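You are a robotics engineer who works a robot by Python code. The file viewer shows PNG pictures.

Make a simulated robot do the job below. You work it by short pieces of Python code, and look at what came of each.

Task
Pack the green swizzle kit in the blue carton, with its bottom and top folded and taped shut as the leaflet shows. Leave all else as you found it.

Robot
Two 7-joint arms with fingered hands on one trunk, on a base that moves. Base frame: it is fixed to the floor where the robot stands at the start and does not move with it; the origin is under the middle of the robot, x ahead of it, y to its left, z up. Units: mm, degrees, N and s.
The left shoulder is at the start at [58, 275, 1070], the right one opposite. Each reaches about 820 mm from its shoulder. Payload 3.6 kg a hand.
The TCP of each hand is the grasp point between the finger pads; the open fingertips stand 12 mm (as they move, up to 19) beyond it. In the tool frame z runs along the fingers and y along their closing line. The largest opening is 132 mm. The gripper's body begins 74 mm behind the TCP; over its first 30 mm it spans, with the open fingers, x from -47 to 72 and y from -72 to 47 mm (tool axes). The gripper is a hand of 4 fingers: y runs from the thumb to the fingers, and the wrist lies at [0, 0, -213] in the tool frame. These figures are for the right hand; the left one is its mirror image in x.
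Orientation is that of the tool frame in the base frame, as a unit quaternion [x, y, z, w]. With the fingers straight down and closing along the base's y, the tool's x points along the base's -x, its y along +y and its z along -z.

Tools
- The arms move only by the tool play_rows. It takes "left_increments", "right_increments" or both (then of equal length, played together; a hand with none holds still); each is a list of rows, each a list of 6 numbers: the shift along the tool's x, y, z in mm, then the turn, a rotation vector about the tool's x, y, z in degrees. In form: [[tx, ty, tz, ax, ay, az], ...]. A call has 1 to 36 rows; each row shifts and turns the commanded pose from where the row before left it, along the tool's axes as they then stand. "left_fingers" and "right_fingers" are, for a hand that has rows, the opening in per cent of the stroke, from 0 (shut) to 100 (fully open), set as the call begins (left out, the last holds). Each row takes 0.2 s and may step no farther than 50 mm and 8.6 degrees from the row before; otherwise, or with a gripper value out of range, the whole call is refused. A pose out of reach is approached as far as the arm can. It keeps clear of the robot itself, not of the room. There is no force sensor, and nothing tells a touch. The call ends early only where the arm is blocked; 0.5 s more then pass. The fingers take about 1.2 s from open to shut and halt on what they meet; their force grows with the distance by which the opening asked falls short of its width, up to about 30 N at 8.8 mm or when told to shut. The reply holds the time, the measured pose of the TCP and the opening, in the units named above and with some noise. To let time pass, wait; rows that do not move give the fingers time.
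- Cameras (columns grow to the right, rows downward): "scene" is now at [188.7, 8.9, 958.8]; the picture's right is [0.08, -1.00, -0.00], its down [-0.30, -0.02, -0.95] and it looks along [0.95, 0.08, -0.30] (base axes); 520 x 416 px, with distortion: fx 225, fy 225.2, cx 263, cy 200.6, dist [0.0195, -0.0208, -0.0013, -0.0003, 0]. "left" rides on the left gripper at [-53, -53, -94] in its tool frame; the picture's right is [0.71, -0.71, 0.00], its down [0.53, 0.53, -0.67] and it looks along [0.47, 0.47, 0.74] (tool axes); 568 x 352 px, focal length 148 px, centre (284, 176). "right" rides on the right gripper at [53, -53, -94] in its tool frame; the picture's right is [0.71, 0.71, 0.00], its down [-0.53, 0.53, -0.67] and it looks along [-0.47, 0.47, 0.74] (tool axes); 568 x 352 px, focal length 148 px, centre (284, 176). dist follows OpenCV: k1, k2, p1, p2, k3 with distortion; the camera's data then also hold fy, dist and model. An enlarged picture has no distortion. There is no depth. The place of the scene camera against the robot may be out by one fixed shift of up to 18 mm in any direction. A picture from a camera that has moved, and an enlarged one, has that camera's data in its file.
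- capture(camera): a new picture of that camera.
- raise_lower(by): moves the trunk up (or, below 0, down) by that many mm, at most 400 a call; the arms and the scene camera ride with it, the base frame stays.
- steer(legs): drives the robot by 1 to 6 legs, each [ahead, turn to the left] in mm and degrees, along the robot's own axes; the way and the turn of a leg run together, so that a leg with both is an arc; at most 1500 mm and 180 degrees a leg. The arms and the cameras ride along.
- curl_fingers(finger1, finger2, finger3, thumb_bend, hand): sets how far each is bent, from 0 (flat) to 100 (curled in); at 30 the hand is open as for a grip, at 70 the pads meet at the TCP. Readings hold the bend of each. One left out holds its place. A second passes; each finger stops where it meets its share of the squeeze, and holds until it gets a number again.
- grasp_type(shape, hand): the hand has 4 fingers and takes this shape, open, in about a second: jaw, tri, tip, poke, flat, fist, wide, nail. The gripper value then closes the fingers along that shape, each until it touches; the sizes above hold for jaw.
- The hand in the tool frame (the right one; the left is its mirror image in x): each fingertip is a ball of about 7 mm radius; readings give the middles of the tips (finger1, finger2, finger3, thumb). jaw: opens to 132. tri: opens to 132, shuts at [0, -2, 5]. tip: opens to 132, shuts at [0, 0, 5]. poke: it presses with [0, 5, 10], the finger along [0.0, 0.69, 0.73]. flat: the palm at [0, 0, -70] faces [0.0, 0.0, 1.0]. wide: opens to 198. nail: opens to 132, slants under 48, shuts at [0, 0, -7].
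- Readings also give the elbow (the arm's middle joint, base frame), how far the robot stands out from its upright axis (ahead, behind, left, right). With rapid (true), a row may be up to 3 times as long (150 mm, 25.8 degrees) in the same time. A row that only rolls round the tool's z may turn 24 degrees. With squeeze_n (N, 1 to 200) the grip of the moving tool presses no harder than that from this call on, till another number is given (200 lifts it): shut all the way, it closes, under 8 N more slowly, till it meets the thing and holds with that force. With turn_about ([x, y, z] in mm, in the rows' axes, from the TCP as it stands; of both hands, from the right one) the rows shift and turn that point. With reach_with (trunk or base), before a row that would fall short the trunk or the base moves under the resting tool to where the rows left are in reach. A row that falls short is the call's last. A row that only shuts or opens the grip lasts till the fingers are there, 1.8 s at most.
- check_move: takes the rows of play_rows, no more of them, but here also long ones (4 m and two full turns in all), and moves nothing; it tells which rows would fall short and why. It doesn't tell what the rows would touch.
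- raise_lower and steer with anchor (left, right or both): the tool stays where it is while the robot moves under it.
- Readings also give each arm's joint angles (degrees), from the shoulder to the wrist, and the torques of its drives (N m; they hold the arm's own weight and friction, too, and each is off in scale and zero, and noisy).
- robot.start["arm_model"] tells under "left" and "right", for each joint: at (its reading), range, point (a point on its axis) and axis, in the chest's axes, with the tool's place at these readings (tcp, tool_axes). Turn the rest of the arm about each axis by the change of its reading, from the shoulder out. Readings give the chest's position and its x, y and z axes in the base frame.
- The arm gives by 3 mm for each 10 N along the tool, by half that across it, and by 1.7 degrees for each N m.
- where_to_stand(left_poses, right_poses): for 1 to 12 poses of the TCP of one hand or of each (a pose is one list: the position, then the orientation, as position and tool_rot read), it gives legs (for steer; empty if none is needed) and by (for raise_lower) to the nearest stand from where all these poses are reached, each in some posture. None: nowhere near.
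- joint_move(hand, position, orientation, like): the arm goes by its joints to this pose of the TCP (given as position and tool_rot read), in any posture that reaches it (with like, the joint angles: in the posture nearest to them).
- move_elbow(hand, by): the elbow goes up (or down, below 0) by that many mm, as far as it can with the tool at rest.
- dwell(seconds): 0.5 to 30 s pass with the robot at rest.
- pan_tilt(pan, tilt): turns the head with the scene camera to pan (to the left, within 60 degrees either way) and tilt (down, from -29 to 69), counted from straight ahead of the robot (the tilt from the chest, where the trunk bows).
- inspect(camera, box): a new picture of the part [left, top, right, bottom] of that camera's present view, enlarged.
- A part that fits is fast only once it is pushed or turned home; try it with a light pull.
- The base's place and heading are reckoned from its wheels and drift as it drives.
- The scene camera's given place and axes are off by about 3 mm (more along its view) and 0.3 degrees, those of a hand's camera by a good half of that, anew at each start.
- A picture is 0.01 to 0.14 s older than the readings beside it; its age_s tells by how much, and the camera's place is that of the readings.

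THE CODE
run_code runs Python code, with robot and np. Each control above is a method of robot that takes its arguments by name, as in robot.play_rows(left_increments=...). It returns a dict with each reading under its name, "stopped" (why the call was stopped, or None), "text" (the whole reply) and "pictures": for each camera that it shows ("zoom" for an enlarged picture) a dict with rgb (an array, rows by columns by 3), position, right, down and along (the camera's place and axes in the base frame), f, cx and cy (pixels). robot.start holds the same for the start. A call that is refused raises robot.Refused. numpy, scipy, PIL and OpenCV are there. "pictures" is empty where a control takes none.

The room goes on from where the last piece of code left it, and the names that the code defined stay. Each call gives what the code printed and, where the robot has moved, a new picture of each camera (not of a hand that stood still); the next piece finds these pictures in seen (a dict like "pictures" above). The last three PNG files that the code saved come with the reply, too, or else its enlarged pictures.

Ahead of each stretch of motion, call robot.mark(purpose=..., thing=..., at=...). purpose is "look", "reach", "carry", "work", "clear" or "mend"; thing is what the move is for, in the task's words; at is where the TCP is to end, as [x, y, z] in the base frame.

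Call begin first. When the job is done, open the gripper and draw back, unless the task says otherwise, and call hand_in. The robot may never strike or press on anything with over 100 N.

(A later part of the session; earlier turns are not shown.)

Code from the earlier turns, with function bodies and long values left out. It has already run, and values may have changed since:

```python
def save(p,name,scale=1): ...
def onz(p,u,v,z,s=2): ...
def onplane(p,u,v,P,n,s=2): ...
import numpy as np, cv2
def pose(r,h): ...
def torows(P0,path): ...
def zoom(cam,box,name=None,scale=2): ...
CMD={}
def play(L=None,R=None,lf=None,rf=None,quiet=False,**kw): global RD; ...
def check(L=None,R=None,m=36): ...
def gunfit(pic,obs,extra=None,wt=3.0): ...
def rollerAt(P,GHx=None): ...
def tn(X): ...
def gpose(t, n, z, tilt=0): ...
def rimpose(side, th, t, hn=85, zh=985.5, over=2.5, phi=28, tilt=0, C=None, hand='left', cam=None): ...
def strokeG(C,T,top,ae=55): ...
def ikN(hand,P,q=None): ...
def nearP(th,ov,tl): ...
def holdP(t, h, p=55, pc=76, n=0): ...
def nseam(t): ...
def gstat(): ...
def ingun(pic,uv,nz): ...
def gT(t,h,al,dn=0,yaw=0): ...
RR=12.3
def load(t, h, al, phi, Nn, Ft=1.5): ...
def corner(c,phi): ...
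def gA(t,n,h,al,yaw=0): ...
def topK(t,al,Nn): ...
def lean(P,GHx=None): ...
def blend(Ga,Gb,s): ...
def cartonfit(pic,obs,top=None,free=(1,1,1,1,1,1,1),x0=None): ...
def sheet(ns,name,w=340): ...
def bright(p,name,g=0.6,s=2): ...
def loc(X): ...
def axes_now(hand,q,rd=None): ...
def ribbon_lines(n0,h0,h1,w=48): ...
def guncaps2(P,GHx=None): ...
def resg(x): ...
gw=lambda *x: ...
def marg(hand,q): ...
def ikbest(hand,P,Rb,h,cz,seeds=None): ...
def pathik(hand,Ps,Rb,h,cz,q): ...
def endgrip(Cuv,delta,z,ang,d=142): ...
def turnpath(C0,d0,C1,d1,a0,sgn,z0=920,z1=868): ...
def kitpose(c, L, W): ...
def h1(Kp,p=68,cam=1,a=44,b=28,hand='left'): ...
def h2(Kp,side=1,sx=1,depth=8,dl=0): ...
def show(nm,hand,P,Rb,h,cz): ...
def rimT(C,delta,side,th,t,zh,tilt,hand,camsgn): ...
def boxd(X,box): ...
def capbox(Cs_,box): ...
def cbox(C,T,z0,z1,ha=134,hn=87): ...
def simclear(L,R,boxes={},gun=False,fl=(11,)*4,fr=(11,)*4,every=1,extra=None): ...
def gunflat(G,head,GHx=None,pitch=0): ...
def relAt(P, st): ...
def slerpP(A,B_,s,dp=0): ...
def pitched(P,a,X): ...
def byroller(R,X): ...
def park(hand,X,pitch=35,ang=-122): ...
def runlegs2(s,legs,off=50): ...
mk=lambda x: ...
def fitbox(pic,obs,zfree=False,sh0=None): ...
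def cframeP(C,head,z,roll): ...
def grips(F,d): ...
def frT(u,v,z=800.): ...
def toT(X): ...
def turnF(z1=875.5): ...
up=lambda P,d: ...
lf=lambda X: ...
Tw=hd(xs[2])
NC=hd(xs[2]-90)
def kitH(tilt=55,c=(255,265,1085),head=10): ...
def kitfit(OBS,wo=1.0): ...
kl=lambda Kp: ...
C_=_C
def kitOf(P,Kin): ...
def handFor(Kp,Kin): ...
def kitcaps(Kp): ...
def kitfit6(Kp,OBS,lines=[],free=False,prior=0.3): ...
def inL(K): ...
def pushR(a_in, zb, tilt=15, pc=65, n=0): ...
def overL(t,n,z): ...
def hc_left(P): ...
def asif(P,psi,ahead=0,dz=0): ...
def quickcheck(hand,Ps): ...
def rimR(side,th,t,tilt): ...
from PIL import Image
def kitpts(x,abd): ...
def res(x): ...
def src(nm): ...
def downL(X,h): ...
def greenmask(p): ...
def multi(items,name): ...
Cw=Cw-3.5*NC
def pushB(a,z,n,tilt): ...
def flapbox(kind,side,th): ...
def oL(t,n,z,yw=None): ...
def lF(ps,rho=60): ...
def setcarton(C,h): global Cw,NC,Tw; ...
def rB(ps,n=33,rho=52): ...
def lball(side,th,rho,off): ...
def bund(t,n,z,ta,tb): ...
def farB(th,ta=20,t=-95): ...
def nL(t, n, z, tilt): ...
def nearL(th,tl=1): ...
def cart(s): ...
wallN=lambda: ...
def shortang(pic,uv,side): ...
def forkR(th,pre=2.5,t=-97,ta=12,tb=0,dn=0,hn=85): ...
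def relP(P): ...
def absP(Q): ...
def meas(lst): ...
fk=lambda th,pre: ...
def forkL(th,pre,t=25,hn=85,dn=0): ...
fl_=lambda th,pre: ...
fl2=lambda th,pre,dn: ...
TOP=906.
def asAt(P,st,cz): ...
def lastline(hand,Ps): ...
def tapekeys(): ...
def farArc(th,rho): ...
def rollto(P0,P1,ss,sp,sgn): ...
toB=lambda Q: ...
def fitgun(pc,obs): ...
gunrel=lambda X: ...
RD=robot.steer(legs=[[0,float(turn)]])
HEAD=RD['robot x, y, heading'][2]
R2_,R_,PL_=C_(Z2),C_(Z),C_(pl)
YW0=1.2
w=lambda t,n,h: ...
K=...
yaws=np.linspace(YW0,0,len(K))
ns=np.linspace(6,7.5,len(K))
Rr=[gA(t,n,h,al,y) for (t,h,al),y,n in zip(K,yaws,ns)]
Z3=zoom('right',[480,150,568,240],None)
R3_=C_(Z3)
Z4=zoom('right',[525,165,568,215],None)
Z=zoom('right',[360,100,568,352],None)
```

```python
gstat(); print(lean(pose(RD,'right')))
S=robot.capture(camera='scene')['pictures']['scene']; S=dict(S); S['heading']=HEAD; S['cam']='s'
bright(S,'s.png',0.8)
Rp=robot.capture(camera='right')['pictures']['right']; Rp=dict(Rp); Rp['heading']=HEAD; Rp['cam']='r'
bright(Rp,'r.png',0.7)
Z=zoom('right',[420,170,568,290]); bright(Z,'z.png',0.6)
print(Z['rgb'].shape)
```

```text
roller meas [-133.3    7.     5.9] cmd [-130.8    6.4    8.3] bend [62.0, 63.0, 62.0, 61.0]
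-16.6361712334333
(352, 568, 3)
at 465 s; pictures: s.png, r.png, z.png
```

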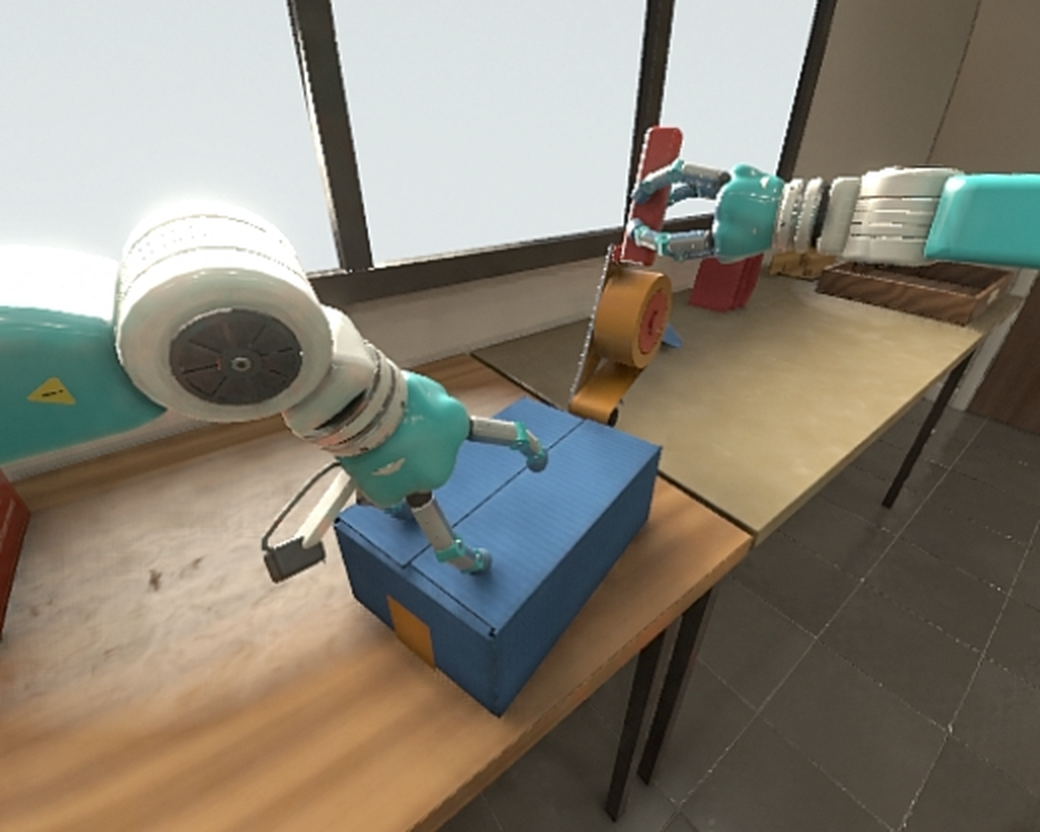

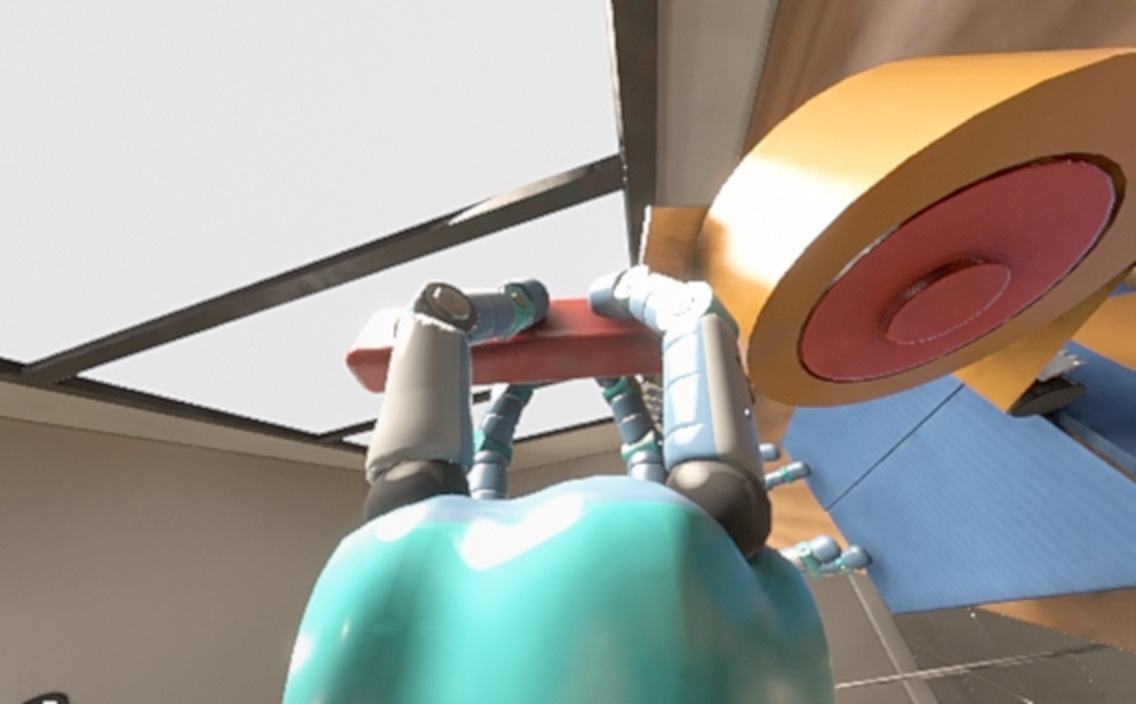

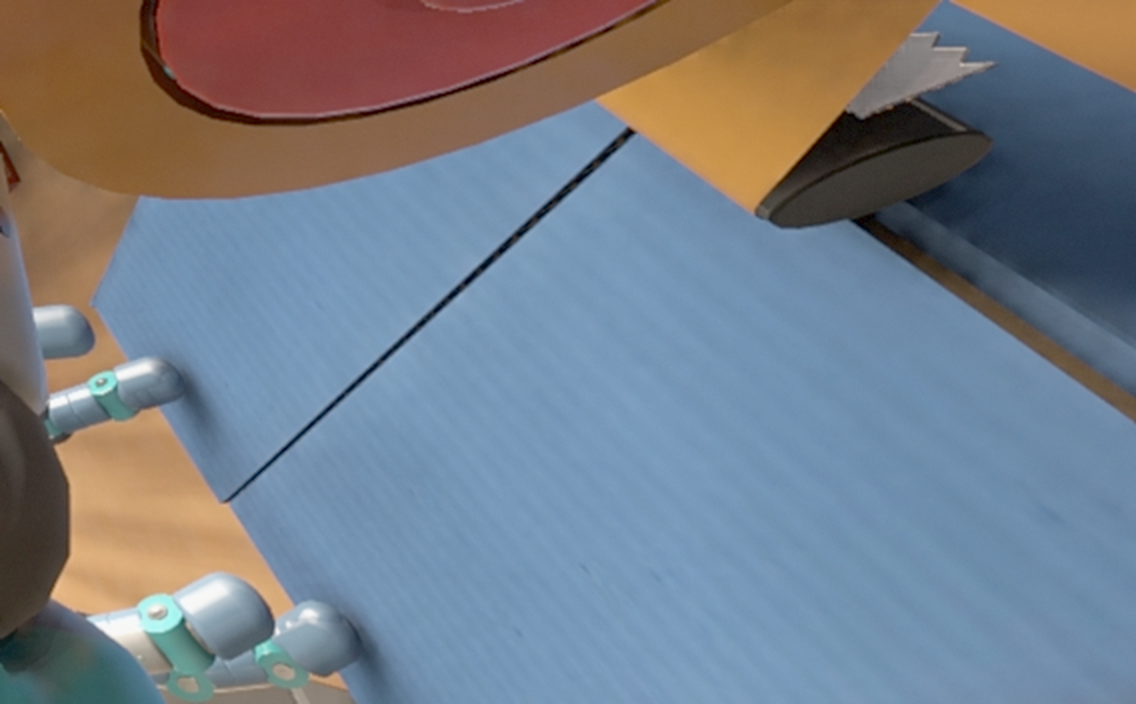

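```python
import linecache
Rm=[gA(t,n,h,al,y) for t,n,h,al,y in ((-139,5.5,6,-18.5,1.0),(-148,5,0,-21,1.1),(-154,4.5,-11,-23,1.2),(-156,4.5,-24,-24.5,1.2),(-155,4.5,-35,-25,1.2),(-153,4.5,-42,-25,1.2))]
if check(None,Rm):
    robot.mark(purpose='mend',thing='tape tail on the end wall of the blue carton',at=[float(v) for v in Rm[-1][0].round()])
    r=play(None,Rm); gstat()
    Z=zoom('right',[360,100,568,352],'z.png'); Z3=zoom('right',[480,170,568,260],None); bright(Z3,'z3.png')
    ZS=zoom('scene',[270,170,340,235],'z2.png')
```

```text
every row is in reach (6 rows)
t=467.2 stopped=None
 right p=[ 866.  -319.9 1042.7] err=[ 1.  -1.3 -1.3] rot=[-0.4 -0.1 -0.1] w=30.2 q=[ 39.  45. -37.  50. -18.  39. -38.]
     tq=[13.69, 13.44, 5.43, 3.15, 0.69, 0.38, 0.07]
roller meas [-155.9    4.6  -44.1] cmd [-153.     4.5  -42. ] bend [62.0, 63.0, 62.0, 61.0]
at 467 s; pictures: scene, right, z.png, z3.png, z2.png
```

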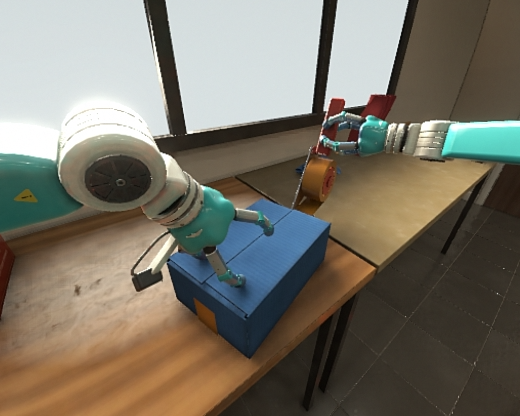

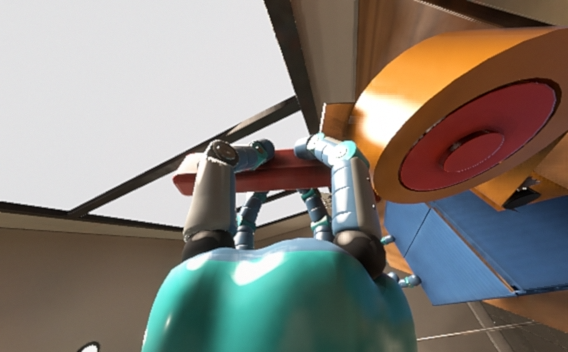

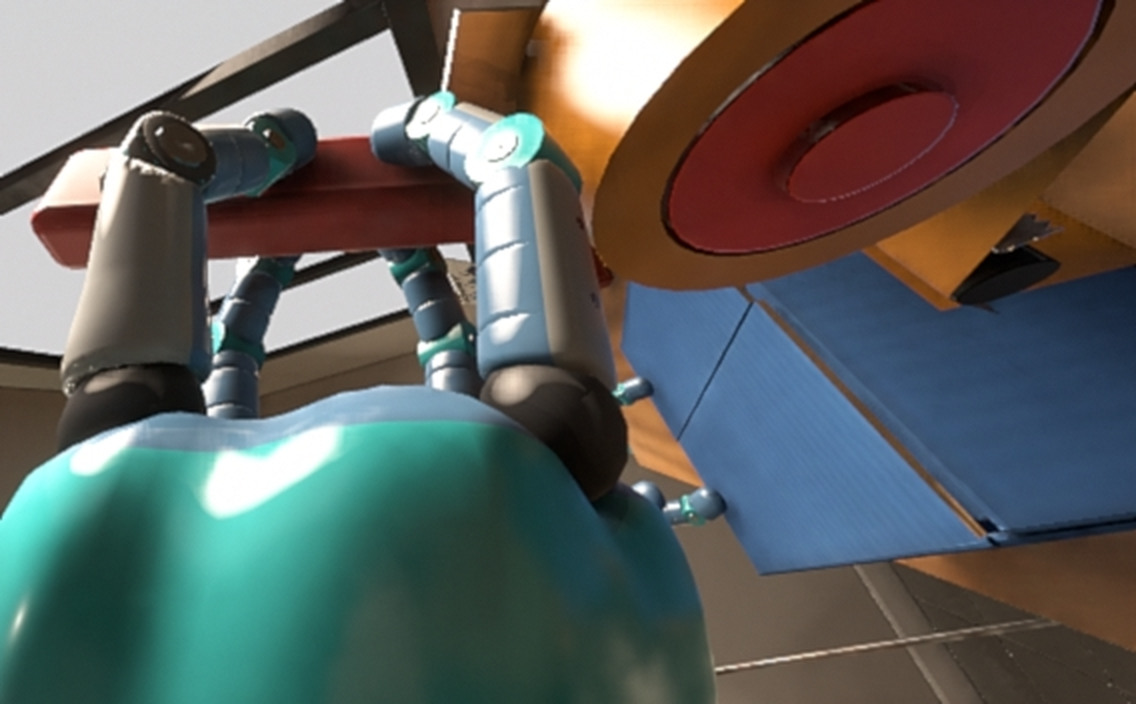

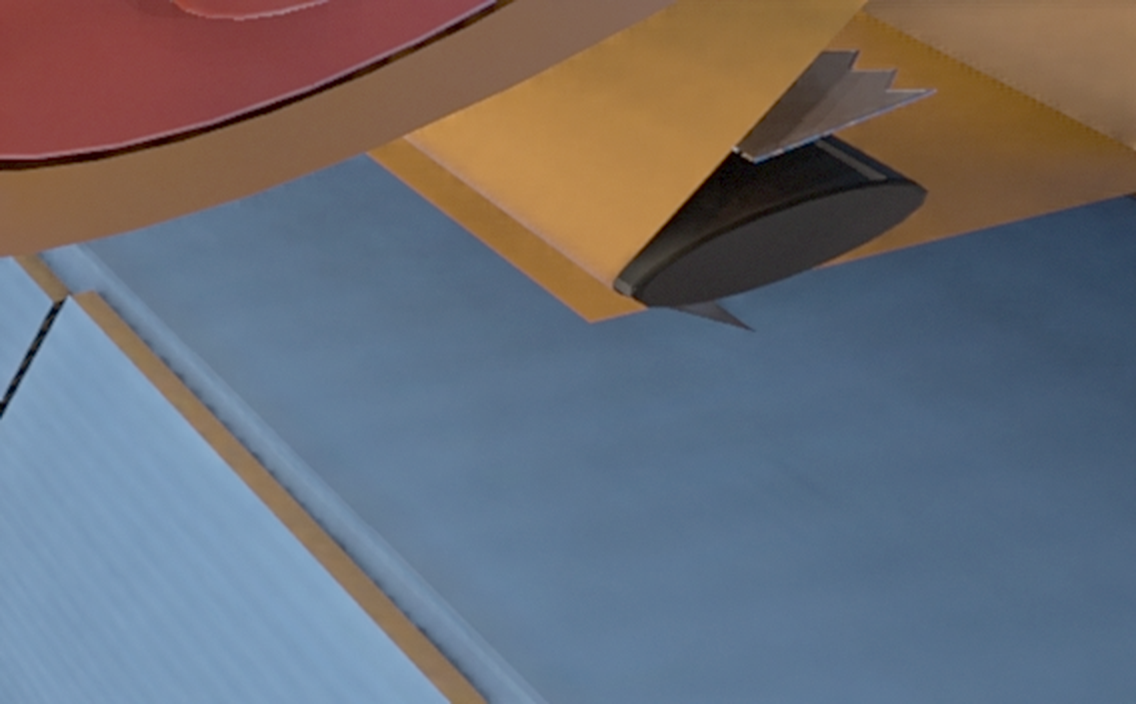

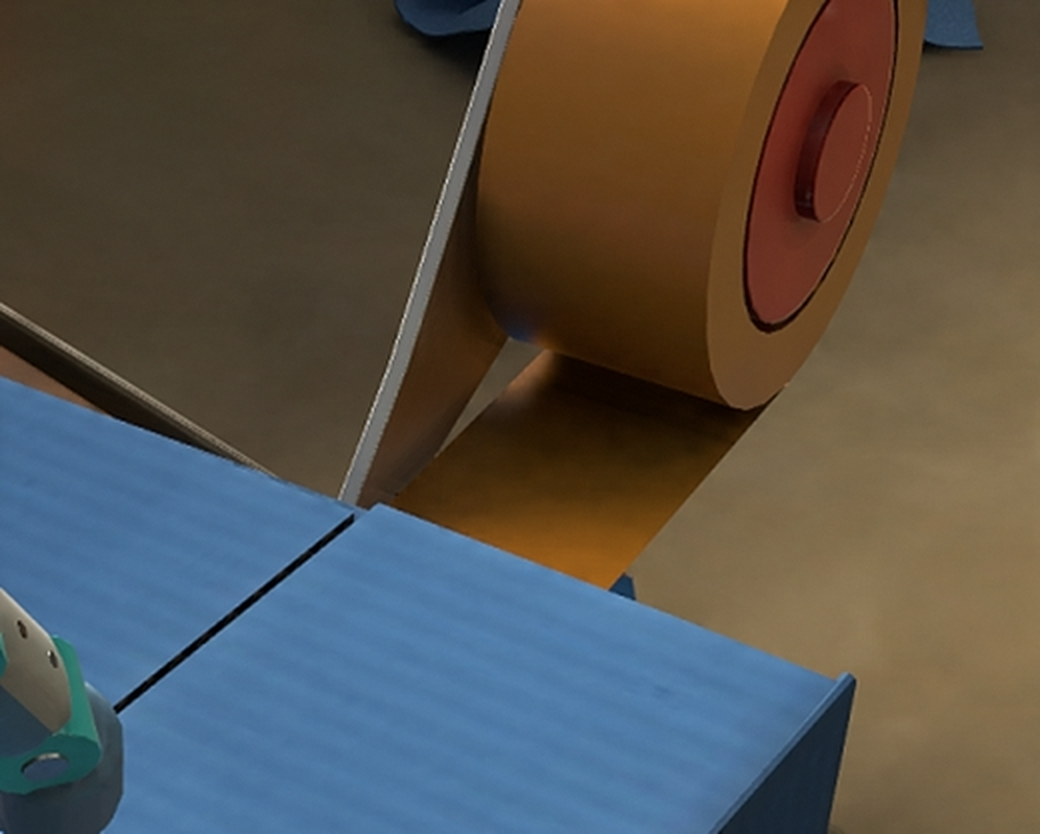

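```python
Z4=zoom('right',[510,180,558,220],None); bright(Z4,'z4.png',0.45)
G2=gunfit(Z,{'hub':(872,143),'roller':(1008,277),'blade':(1060,227),'plate':(456,10)})
print(tn(rollerAt(pose(RD,'right'),G2)).round(1), lean(pose(RD,'right'),G2))
R3_=C_(Z3)
for uv in ((590,322),(368,153),(1134,197),(752,330),(680,308),(718,301),(860,10),(1134,150)): print(uv,tn(onplane(R3_,*uv,Cw-131.3*Tw,Tw)).round(1))
print('seam',tn(onz(R3_,65,298,TOP)).round(1),tn(onz(R3_,2,410,TOP)).round(1))
for nm in ['za.png','zr.png']: pass
```

```text
rot about gx,gy,nz [1.8 3.6 0.9] shift [0.2 0.6 0.3] res [-0.8  0.5 -0.2  0.7  0.5 -1.1  0.5  0.2]
[-159.2    0.2  -46.5] -23.410687582775488
(590, 322) [-131.3  -21.3  -45.8]
(368, 153) [-131.3    8.8  -45.3]
(1134, 197) [-131.3  -21.9 -100.1]
(752, 330) [-131.3  -26.7  -58. ]
(680, 308) [-131.3  -22.2  -54.7]
(718, 301) [-131.3  -22.4  -58.5]
(860, 10) [-131.3    9.8 -105.1]
(1134, 150) [-131.3  -16.7 -105.7]
seam [-126.6    1.3    0. ] [-82.2   1.7   0. ]
at 467 s; pictures: z4.png
```

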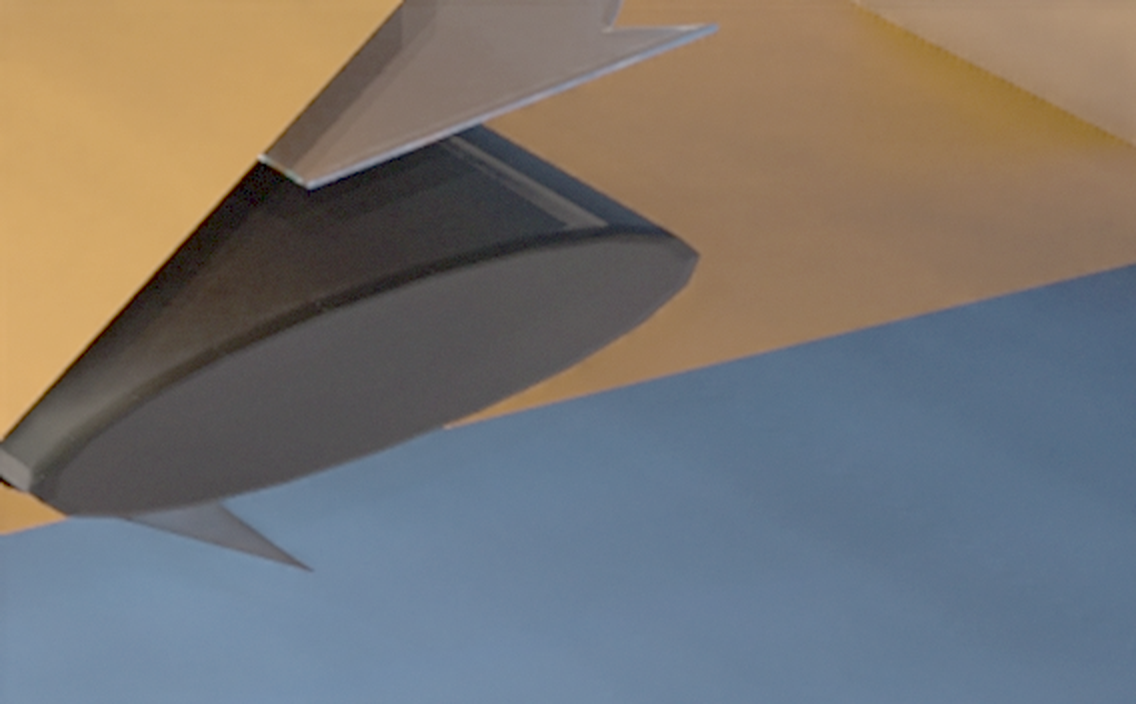

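```python
print(type(R_), R_.keys() if hasattr(R_,'keys') else '')
a=np.asarray(R_['rgb']); print(a.shape)
def crop(a,box,name,g=0.5,s=8):
    b=(np.asarray(a).astype(float)/255)**g; im=Image.fromarray((b*255).astype('uint8')).crop(box); im.resize((im.width*s,im.height*s),Image.LANCZOS).save(name)
crop(a,(430,90,568,190),'a.png')
crop(Z['rgb'],(430,90,568,190),'b.png')
```

```text
<class 'dict'> dict_keys(['position', 'right', 'down', 'along', 'f', 'cx', 'cy', 'age_s', 'rgb', 'heading', 'cam'])
(352, 568, 3)
at 467 s; pictures: a.png, b.png
```

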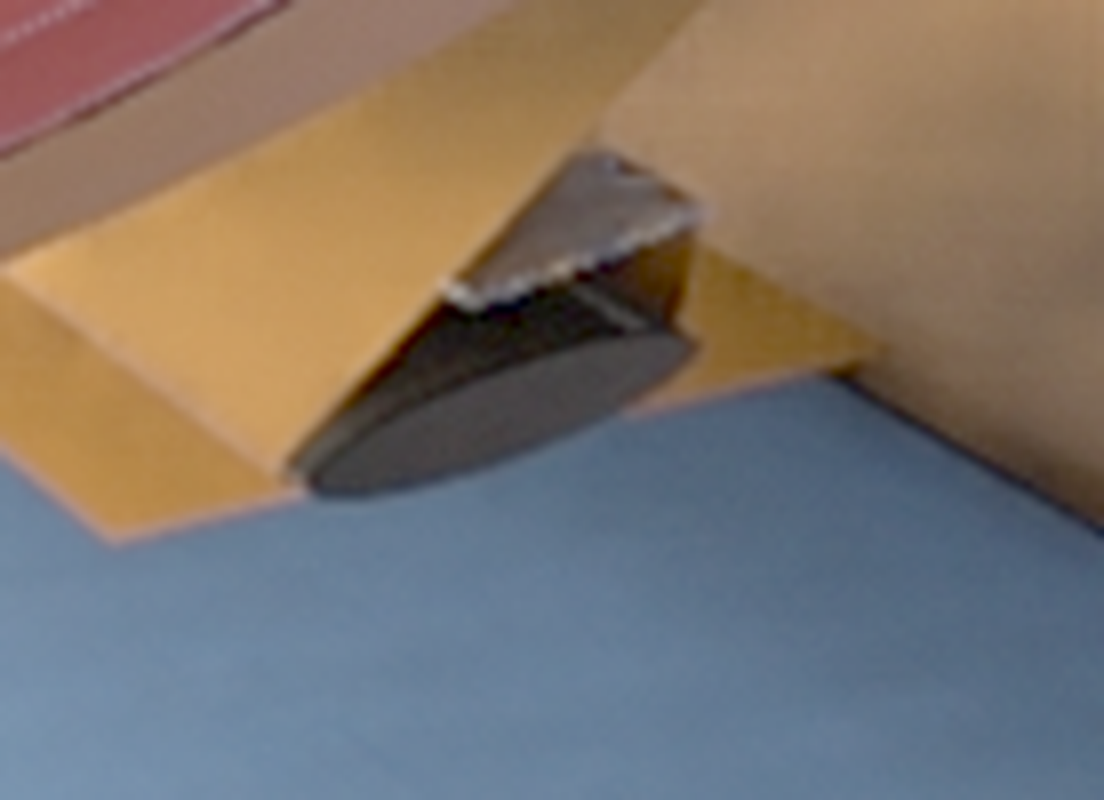

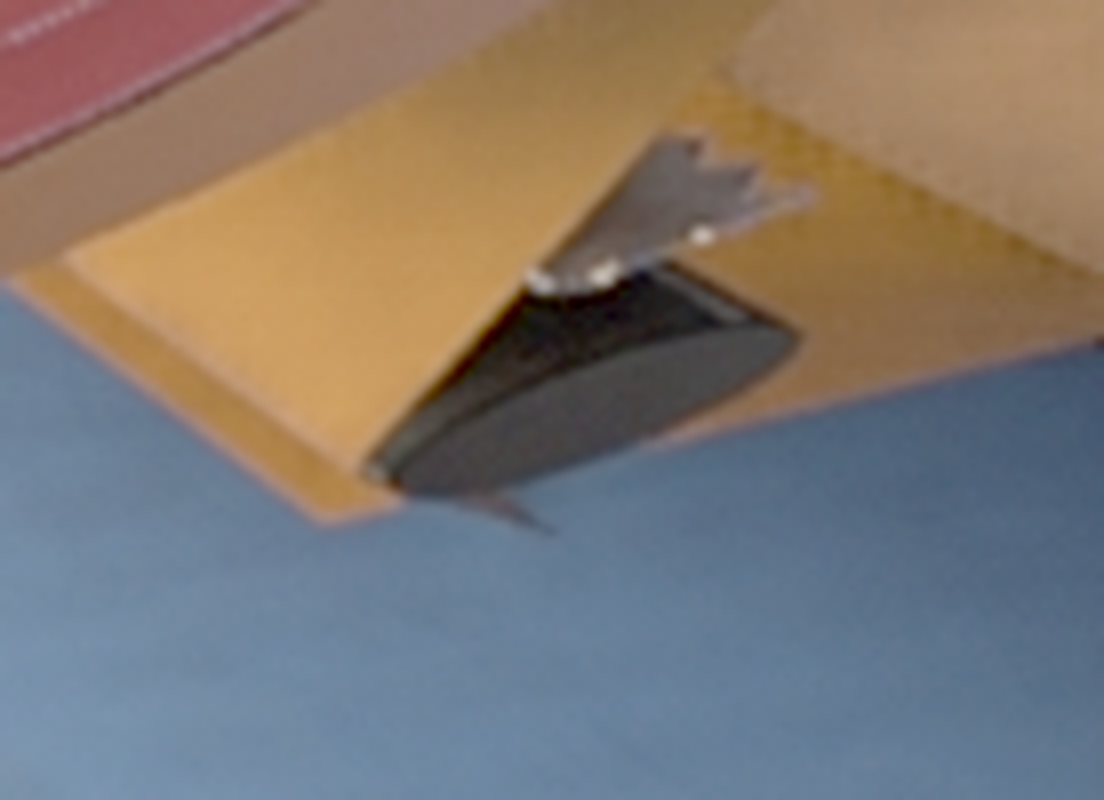

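```python
GH=G2; gstat(); print(lean(CMD['right']))
Rw=pose(RD,'right')[1]@GH[1]; ax=-Rw[:,2]; print('roller axis yaw,tilt',np.degrees(np.arctan2(ax@Tw,ax@NC)).round(1),np.degrees(np.arcsin(ax[2])).round(1))
tqR0=np.array(RD['right_joint torques'])
Rm=[gA(t,n,h,al,1.2) for t,n,h,al in ((-150,2,-45,-24.5),(-143,3.5,-44,-25.5),(-137,4.5,-41,-26),(-132,5,-38,-26),(-128.5,5,-36,-26))]
print([np.round(x,1) for x in torows(CMD['right'],Rm)])
robot.mark(purpose='work',thing='tape tail on the end wall of the blue carton',at=[float(v) for v in Rm[-1][0].round()])
r=play(None,Rm); gstat(); print((np.array(RD['right_joint torques'])-tqR0).round(2))
Z=zoom('right',[360,100,568,352],'z.png'); Z3=zoom('right',[480,170,568,260],None); bright(Z3,'z3.png')
```

```text
roller meas [-159.2    0.2  -46.5] cmd [-156.3    0.1  -44.4] bend [62.0, 63.0, 62.0, 61.0]
-23.7934379998066
roller axis yaw,tilt 1.4 -1.1
[array([ 0.5,  4.6, -1.3,  0.6, -0.9,  0.6]), array([-0.3,  3.8,  1.9, -0. , -0.1,  1. ]), array([-3.3,  3.5,  1.3, -0. , -0. ,  0.5]), array([-4.4,  3.8,  0.8,  0. ,  0. ,  0. ]), array([-3. ,  2.7,  0.2,  0. ,  0. ,  0. ])]
t=468.7 stopped=None
 right p=[ 854.9 -303.7 1047.6] err=[-0.8 -3.8 -0.3] rot=[-1.7 -1.1 -0.3] w=29.9 q=[ 36.  46. -36.  58. -17.  34. -39.]
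     tq=[12.4, 8.17, 4.99, 5.15, 1.01, 1.02, 0.61]
roller meas [-137.8    3.2  -40.5] cmd [-128.5    5.   -36. ] bend [62.0, 63.0, 62.0, 61.0]
[-1.3 -5.3 -0.4  2.   0.3  0.6  0.5]
at 469 s; pictures: scene, right, z.png, z3.png
```

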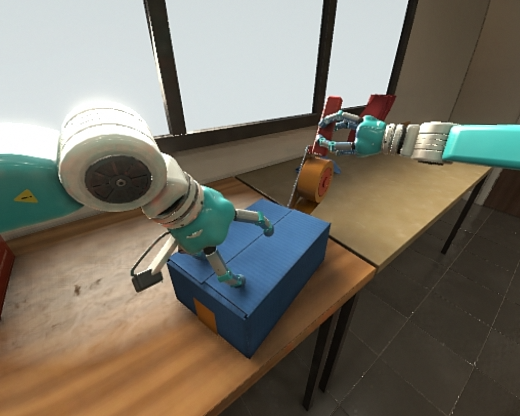

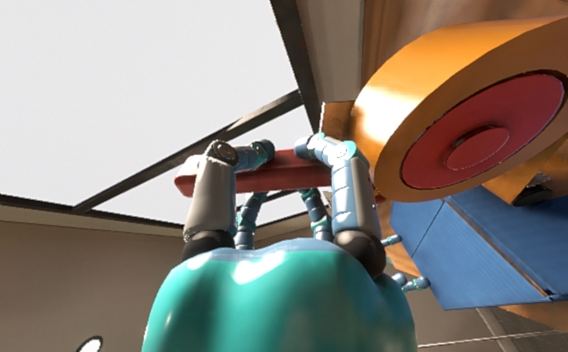

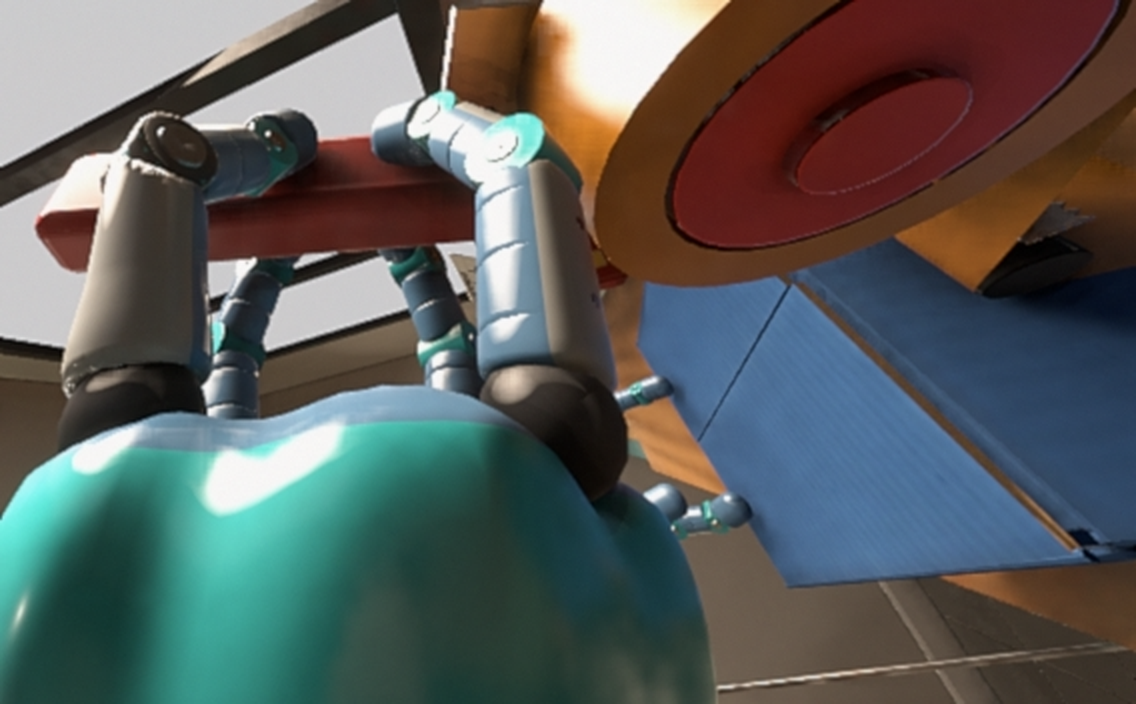

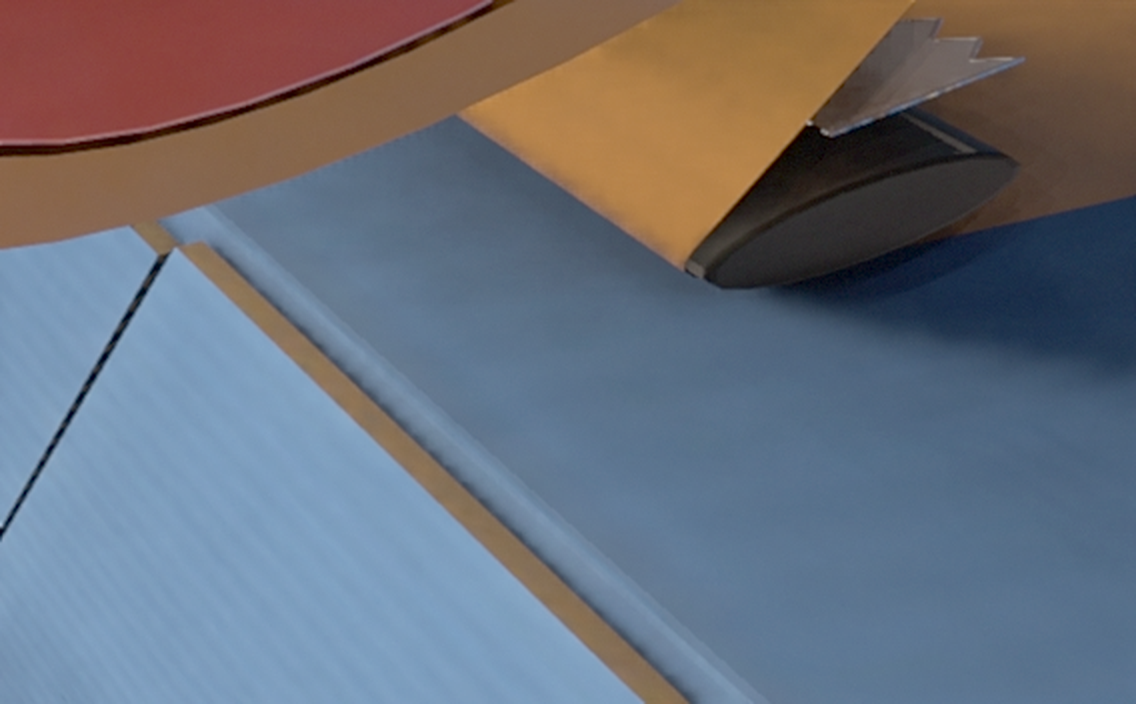

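```python
G3=gunfit(Z,{'hub':(882,135),'roller':(1036,273),'blade':(1092,216),'plate':(454,7)}); print(tn(rollerAt(pose(RD,'right'),G3)).round(1))
Rm=[gA(-128,5,h,-26,1.2) for h in (-30,-24,-18,-12,-6)]
r=play(None,Rm); gstat(); print((np.array(RD['right_joint torques'])-tqR0).round(2))
Z=zoom('right',[360,100,568,352],'z.png'); Z3=zoom('right',[480,150,568,240],None); bright(Z3,'z3.png')
```

```text
rot about gx,gy,nz [1.2 3.6 2.5] shift [-0.1  1.  -0.9] res [ 0.8  0.3  0.1 -0.2 -0.3 -0.1 -0.8  1.5]
[-143.4    4.1  -43.7]
t=470.2 stopped=None
 right p=[ 858.4 -301.2 1077. ] err=[ 3.  -1.8 -0.9] rot=[-1.8 -1.2 -0.5] w=30.2 q=[ 36.  49. -36.  64. -18.  31. -35.]
     tq=[13.09, 9.29, 5.17, 4.85, 1.02, 1.03, 0.64]
roller meas [-137.7    8.1  -11.3] cmd [-128.    5.   -6.] bend [62.0, 63.0, 62.0, 61.0]
[-0.6 -4.2 -0.3  1.7  0.3  0.7  0.6]
at 470 s; pictures: scene, right, z.png, z3.png
```

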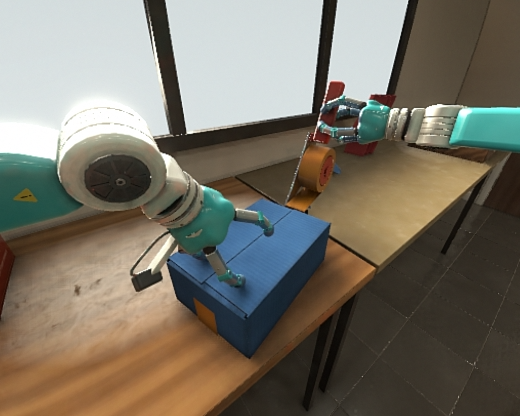

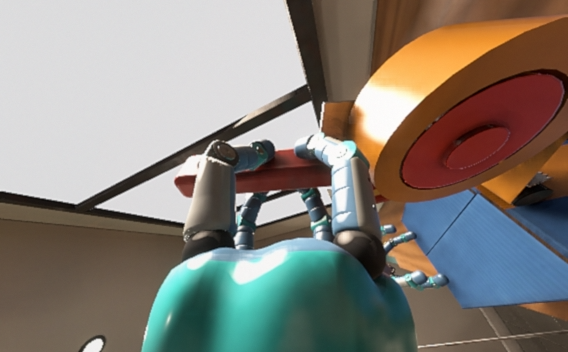

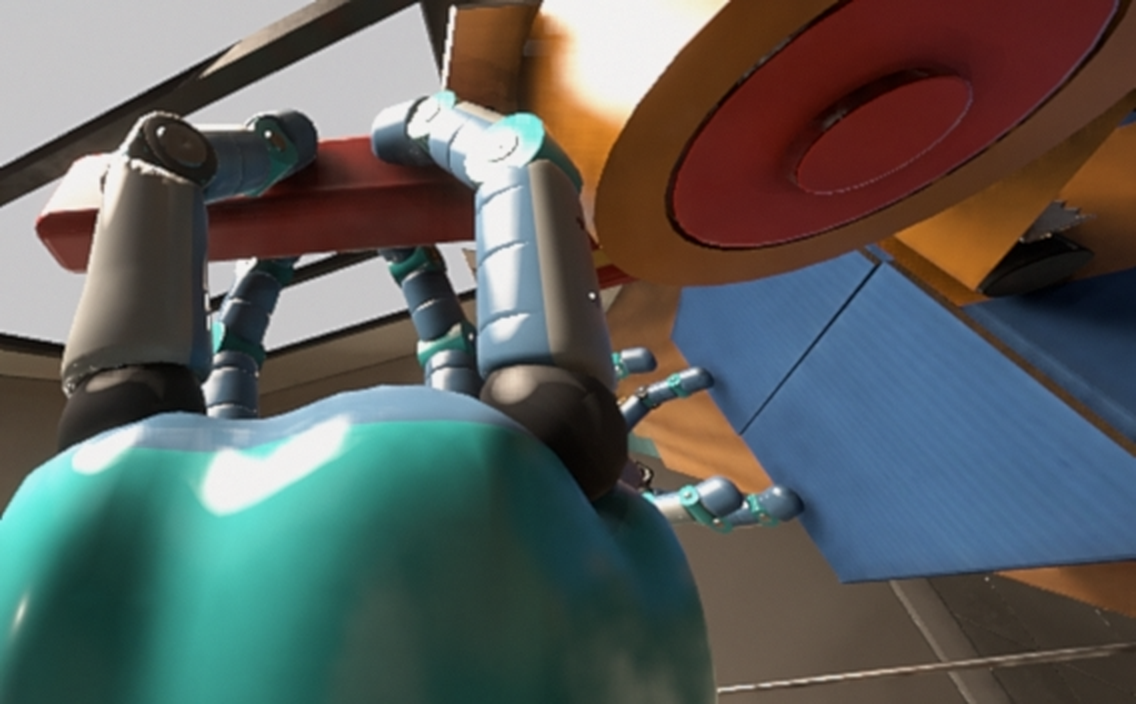

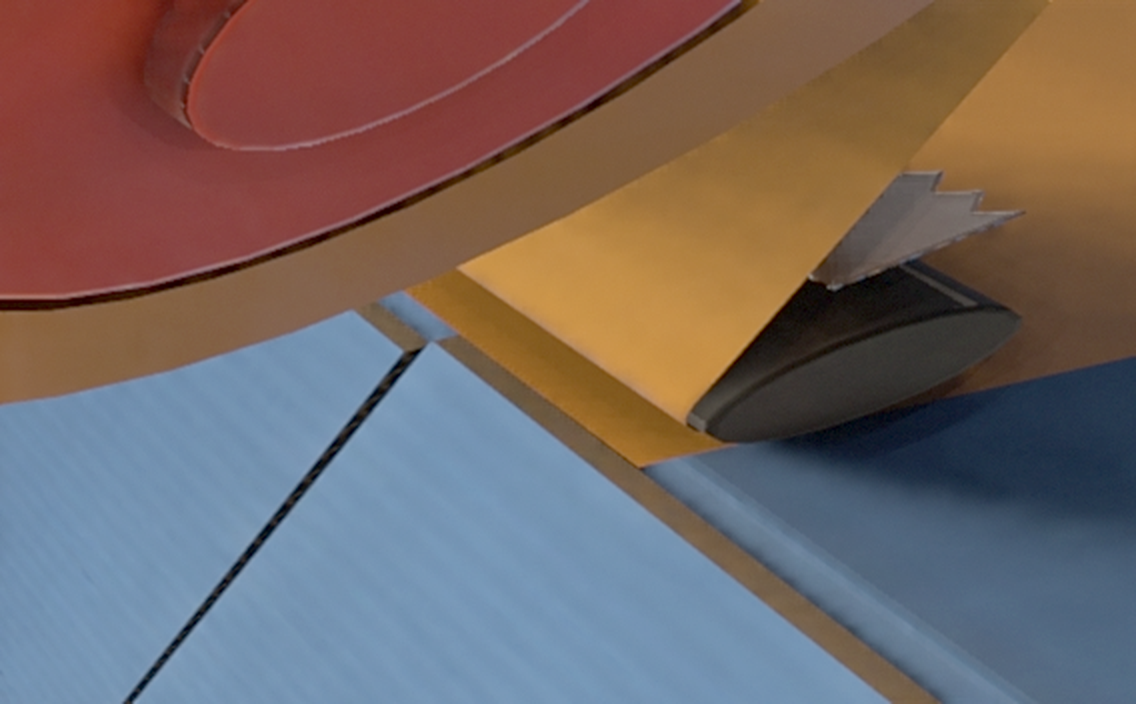

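```python
K=[load(-143.6,-8,-25,0,8.5)]+[load(*corner(c,ph),al,ph,n) for c,ph,al,n in [((-131.3,-4),12,-23,8.5),((-130.5,-2),30,-20,8.5),((-130,-0.3),48,-16,8.5),((-129.5,0),66,-12,9.5),((-128,0),82,-8,11)]]+[load(t,RR-0.3,al,90,13) for t,al in [(-121,-4),(-113,0),(-103,4.5),(-92,9)]]
print(np.round(K,1))
yaws=np.linspace(1.2,0,len(K)); ns=np.linspace(3.5,4,len(K))
Rr=[gA(t,n,h,al,y) for (t,h,al),y,n in zip(K,yaws,ns)]
if check(None,Rr):
    robot.mark(purpose='work',thing='tape on the top seam of the blue carton',at=[float(v) for v in Rr[-1][0].round()])
    r=play(None,Rr); gstat(); print((np.array(RD['right_joint torques'])-tqR0).round(2))
    Z=zoom('right',[360,100,568,352],'z.png'); ZS=zoom('scene',[250,170,340,245],'z2.png')
```

```text
[[-128.7    1.   -25. ]
 [-129.4    6.   -23. ]
 [-129.5    8.9  -20. ]
 [-129.6   10.9  -16. ]
 [-129.6   10.9  -12. ]
 [-129.4    9.7   -8. ]
 [-123.4    8.5   -4. ]
 [-113.7    9.     0. ]
 [-101.6    9.2    4.5]
 [ -88.6    9.1    9. ]]
every row is in reach (10 rows)
t=472.7 stopped=None
 right p=[ 770.9 -161.5 1133.9] err=[ 0.4 -2.   2.6] rot=[ 0.2 -0.3 -0.2] w=30.2 q=[ 36.  62. -51. 111. -31. -14. -45.]
     tq=[8.06, 8.51, 3.78, 1.49, 0.04, 0.17, 0.06]
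roller meas [-90.6   4.6  11.8] cmd [-88.6   4.    9.1] bend [62.0, 63.0, 62.0, 61.0]
[-5.6 -4.9 -1.6 -1.7 -0.7 -0.2 -0. ]
at 473 s; pictures: scene, right, z.png, z2.png
```

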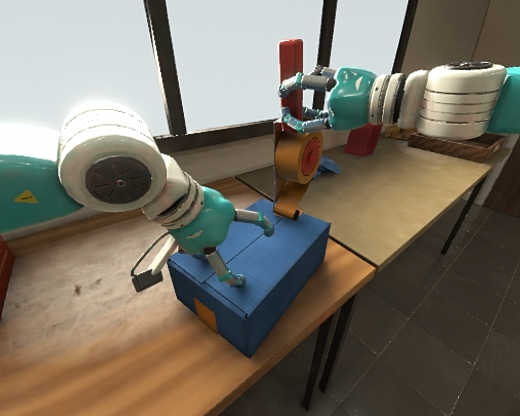

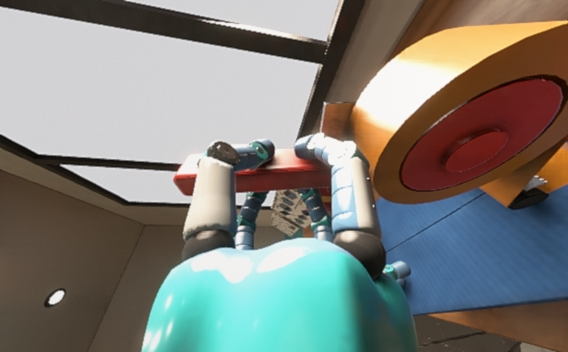

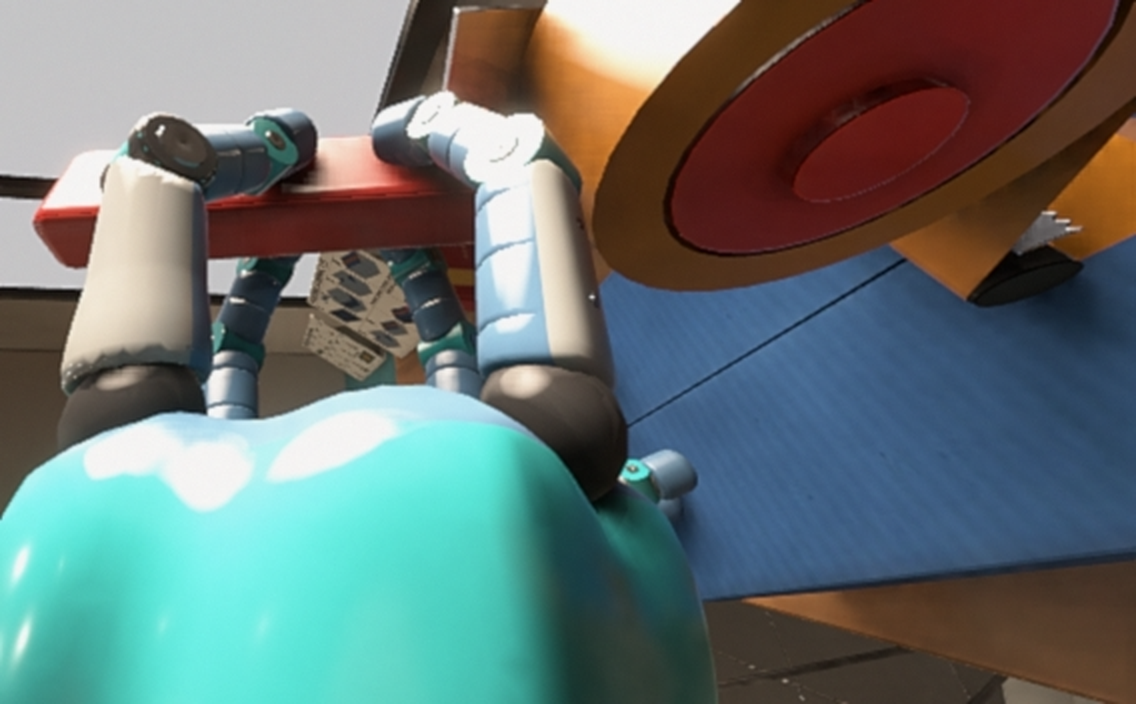

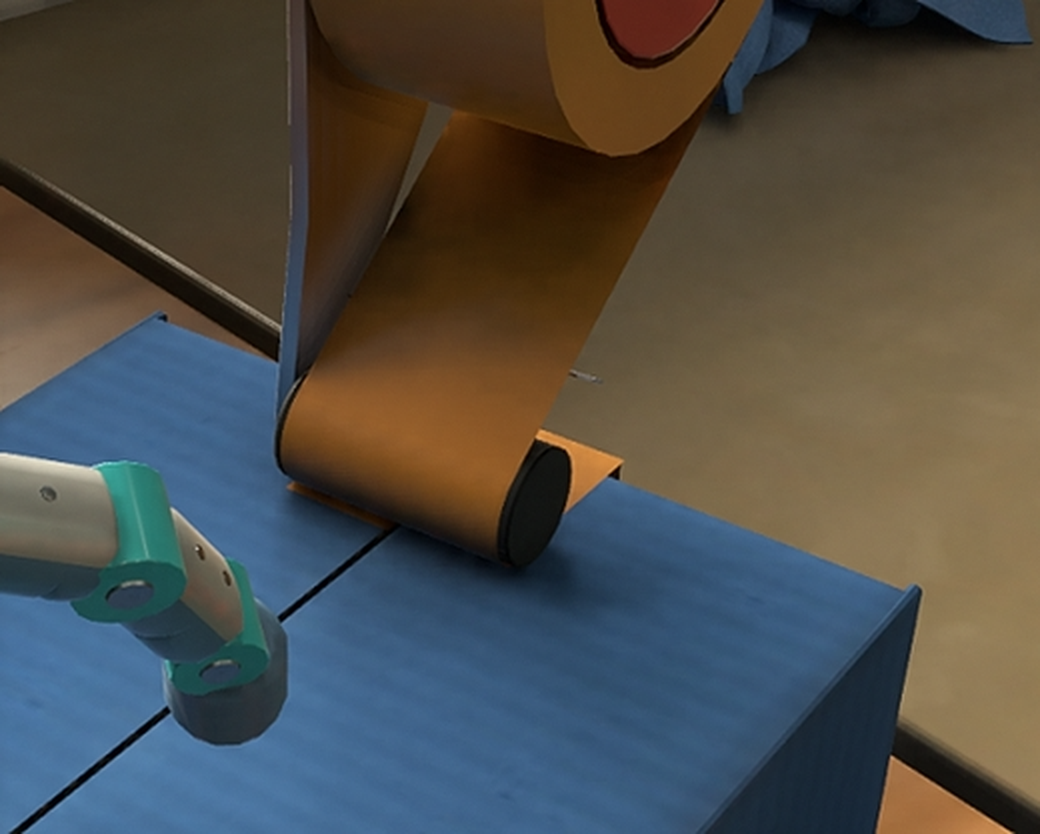

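```python
G1=gunfit(Z,{'hub':(881,142),'roller':(1026,281),'blade':(1082,230),'plate':(452,9)}); print(tn(rollerAt(pose(RD,'right'),G1)).round(1),tn(rollerAt(CMD['right'],G1)).round(1),lean(CMD['right'],G1))
Rc=C_(Z); print('seam',tn(onz(Rc,903,260,TOP)).round(1),tn(onz(Rc,630,424,TOP)).round(1))
Rw=pose(RD,'right')[1]@G1[1]; ax=-Rw[:,2]; print('roller axis yaw,tilt',np.degrees(np.arctan2(ax@Tw,ax@NC)).round(1),np.degrees(np.arcsin(ax[2])).round(1))
Sc=C_(ZS)
for uv in ((620,463),(618,478),(290,487),(395,527),(15,828),(565,512),(915,590),(165,318)): print(uv,tn(onz(Sc,*uv,TOP)).round(1))
Z3=zoom('right',[490,150,568,230],None); bright(Z3,'z3.png')
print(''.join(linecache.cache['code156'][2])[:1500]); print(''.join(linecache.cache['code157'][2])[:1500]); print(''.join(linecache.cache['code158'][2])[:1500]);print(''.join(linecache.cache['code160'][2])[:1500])
```

```text
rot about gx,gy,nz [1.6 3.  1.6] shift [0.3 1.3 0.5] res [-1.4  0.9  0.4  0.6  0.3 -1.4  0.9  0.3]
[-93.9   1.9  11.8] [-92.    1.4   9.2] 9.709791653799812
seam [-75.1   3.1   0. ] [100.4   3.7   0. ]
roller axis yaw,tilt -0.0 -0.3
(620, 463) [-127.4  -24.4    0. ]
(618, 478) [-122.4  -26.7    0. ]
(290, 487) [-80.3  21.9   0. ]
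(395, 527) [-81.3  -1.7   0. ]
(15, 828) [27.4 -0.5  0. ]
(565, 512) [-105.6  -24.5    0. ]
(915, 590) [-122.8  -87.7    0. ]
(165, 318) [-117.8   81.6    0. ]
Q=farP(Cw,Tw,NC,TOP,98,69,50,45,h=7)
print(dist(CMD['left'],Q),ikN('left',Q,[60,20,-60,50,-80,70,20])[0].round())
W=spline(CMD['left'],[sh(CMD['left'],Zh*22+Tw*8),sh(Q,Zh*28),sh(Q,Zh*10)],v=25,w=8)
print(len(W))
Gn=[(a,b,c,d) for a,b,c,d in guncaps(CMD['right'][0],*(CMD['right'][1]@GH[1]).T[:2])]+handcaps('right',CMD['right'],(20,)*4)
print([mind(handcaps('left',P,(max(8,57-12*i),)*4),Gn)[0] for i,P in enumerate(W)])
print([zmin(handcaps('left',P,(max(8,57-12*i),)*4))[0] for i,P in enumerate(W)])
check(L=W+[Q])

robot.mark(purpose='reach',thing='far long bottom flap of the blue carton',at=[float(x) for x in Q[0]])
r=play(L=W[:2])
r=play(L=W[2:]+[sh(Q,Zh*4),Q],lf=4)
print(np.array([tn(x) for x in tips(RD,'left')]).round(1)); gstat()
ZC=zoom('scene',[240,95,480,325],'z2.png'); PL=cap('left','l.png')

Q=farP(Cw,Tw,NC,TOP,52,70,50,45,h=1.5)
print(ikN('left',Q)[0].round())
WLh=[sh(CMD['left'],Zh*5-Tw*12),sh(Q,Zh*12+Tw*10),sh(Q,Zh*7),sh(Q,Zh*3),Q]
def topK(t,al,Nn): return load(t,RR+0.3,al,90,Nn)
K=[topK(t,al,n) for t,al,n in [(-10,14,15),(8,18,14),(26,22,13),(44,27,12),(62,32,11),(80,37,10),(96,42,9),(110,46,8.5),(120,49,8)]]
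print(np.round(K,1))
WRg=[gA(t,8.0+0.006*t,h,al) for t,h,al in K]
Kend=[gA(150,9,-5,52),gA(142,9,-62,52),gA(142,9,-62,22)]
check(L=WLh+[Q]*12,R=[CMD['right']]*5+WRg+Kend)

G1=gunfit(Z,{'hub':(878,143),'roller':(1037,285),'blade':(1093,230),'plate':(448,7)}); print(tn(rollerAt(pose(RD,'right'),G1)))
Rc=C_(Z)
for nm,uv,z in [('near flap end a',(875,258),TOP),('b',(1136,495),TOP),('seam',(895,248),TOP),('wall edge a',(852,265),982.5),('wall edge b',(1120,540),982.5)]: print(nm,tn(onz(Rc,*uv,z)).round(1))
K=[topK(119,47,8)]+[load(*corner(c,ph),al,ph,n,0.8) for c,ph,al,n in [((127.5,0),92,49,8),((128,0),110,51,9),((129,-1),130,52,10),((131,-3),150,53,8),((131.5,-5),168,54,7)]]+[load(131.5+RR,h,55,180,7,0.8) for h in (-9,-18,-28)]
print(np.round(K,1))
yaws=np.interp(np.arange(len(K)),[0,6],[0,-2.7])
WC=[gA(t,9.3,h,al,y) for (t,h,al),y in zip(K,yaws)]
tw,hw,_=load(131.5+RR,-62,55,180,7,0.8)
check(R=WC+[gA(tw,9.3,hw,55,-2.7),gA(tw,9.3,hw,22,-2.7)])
at 473 s; pictures: z3.png
```

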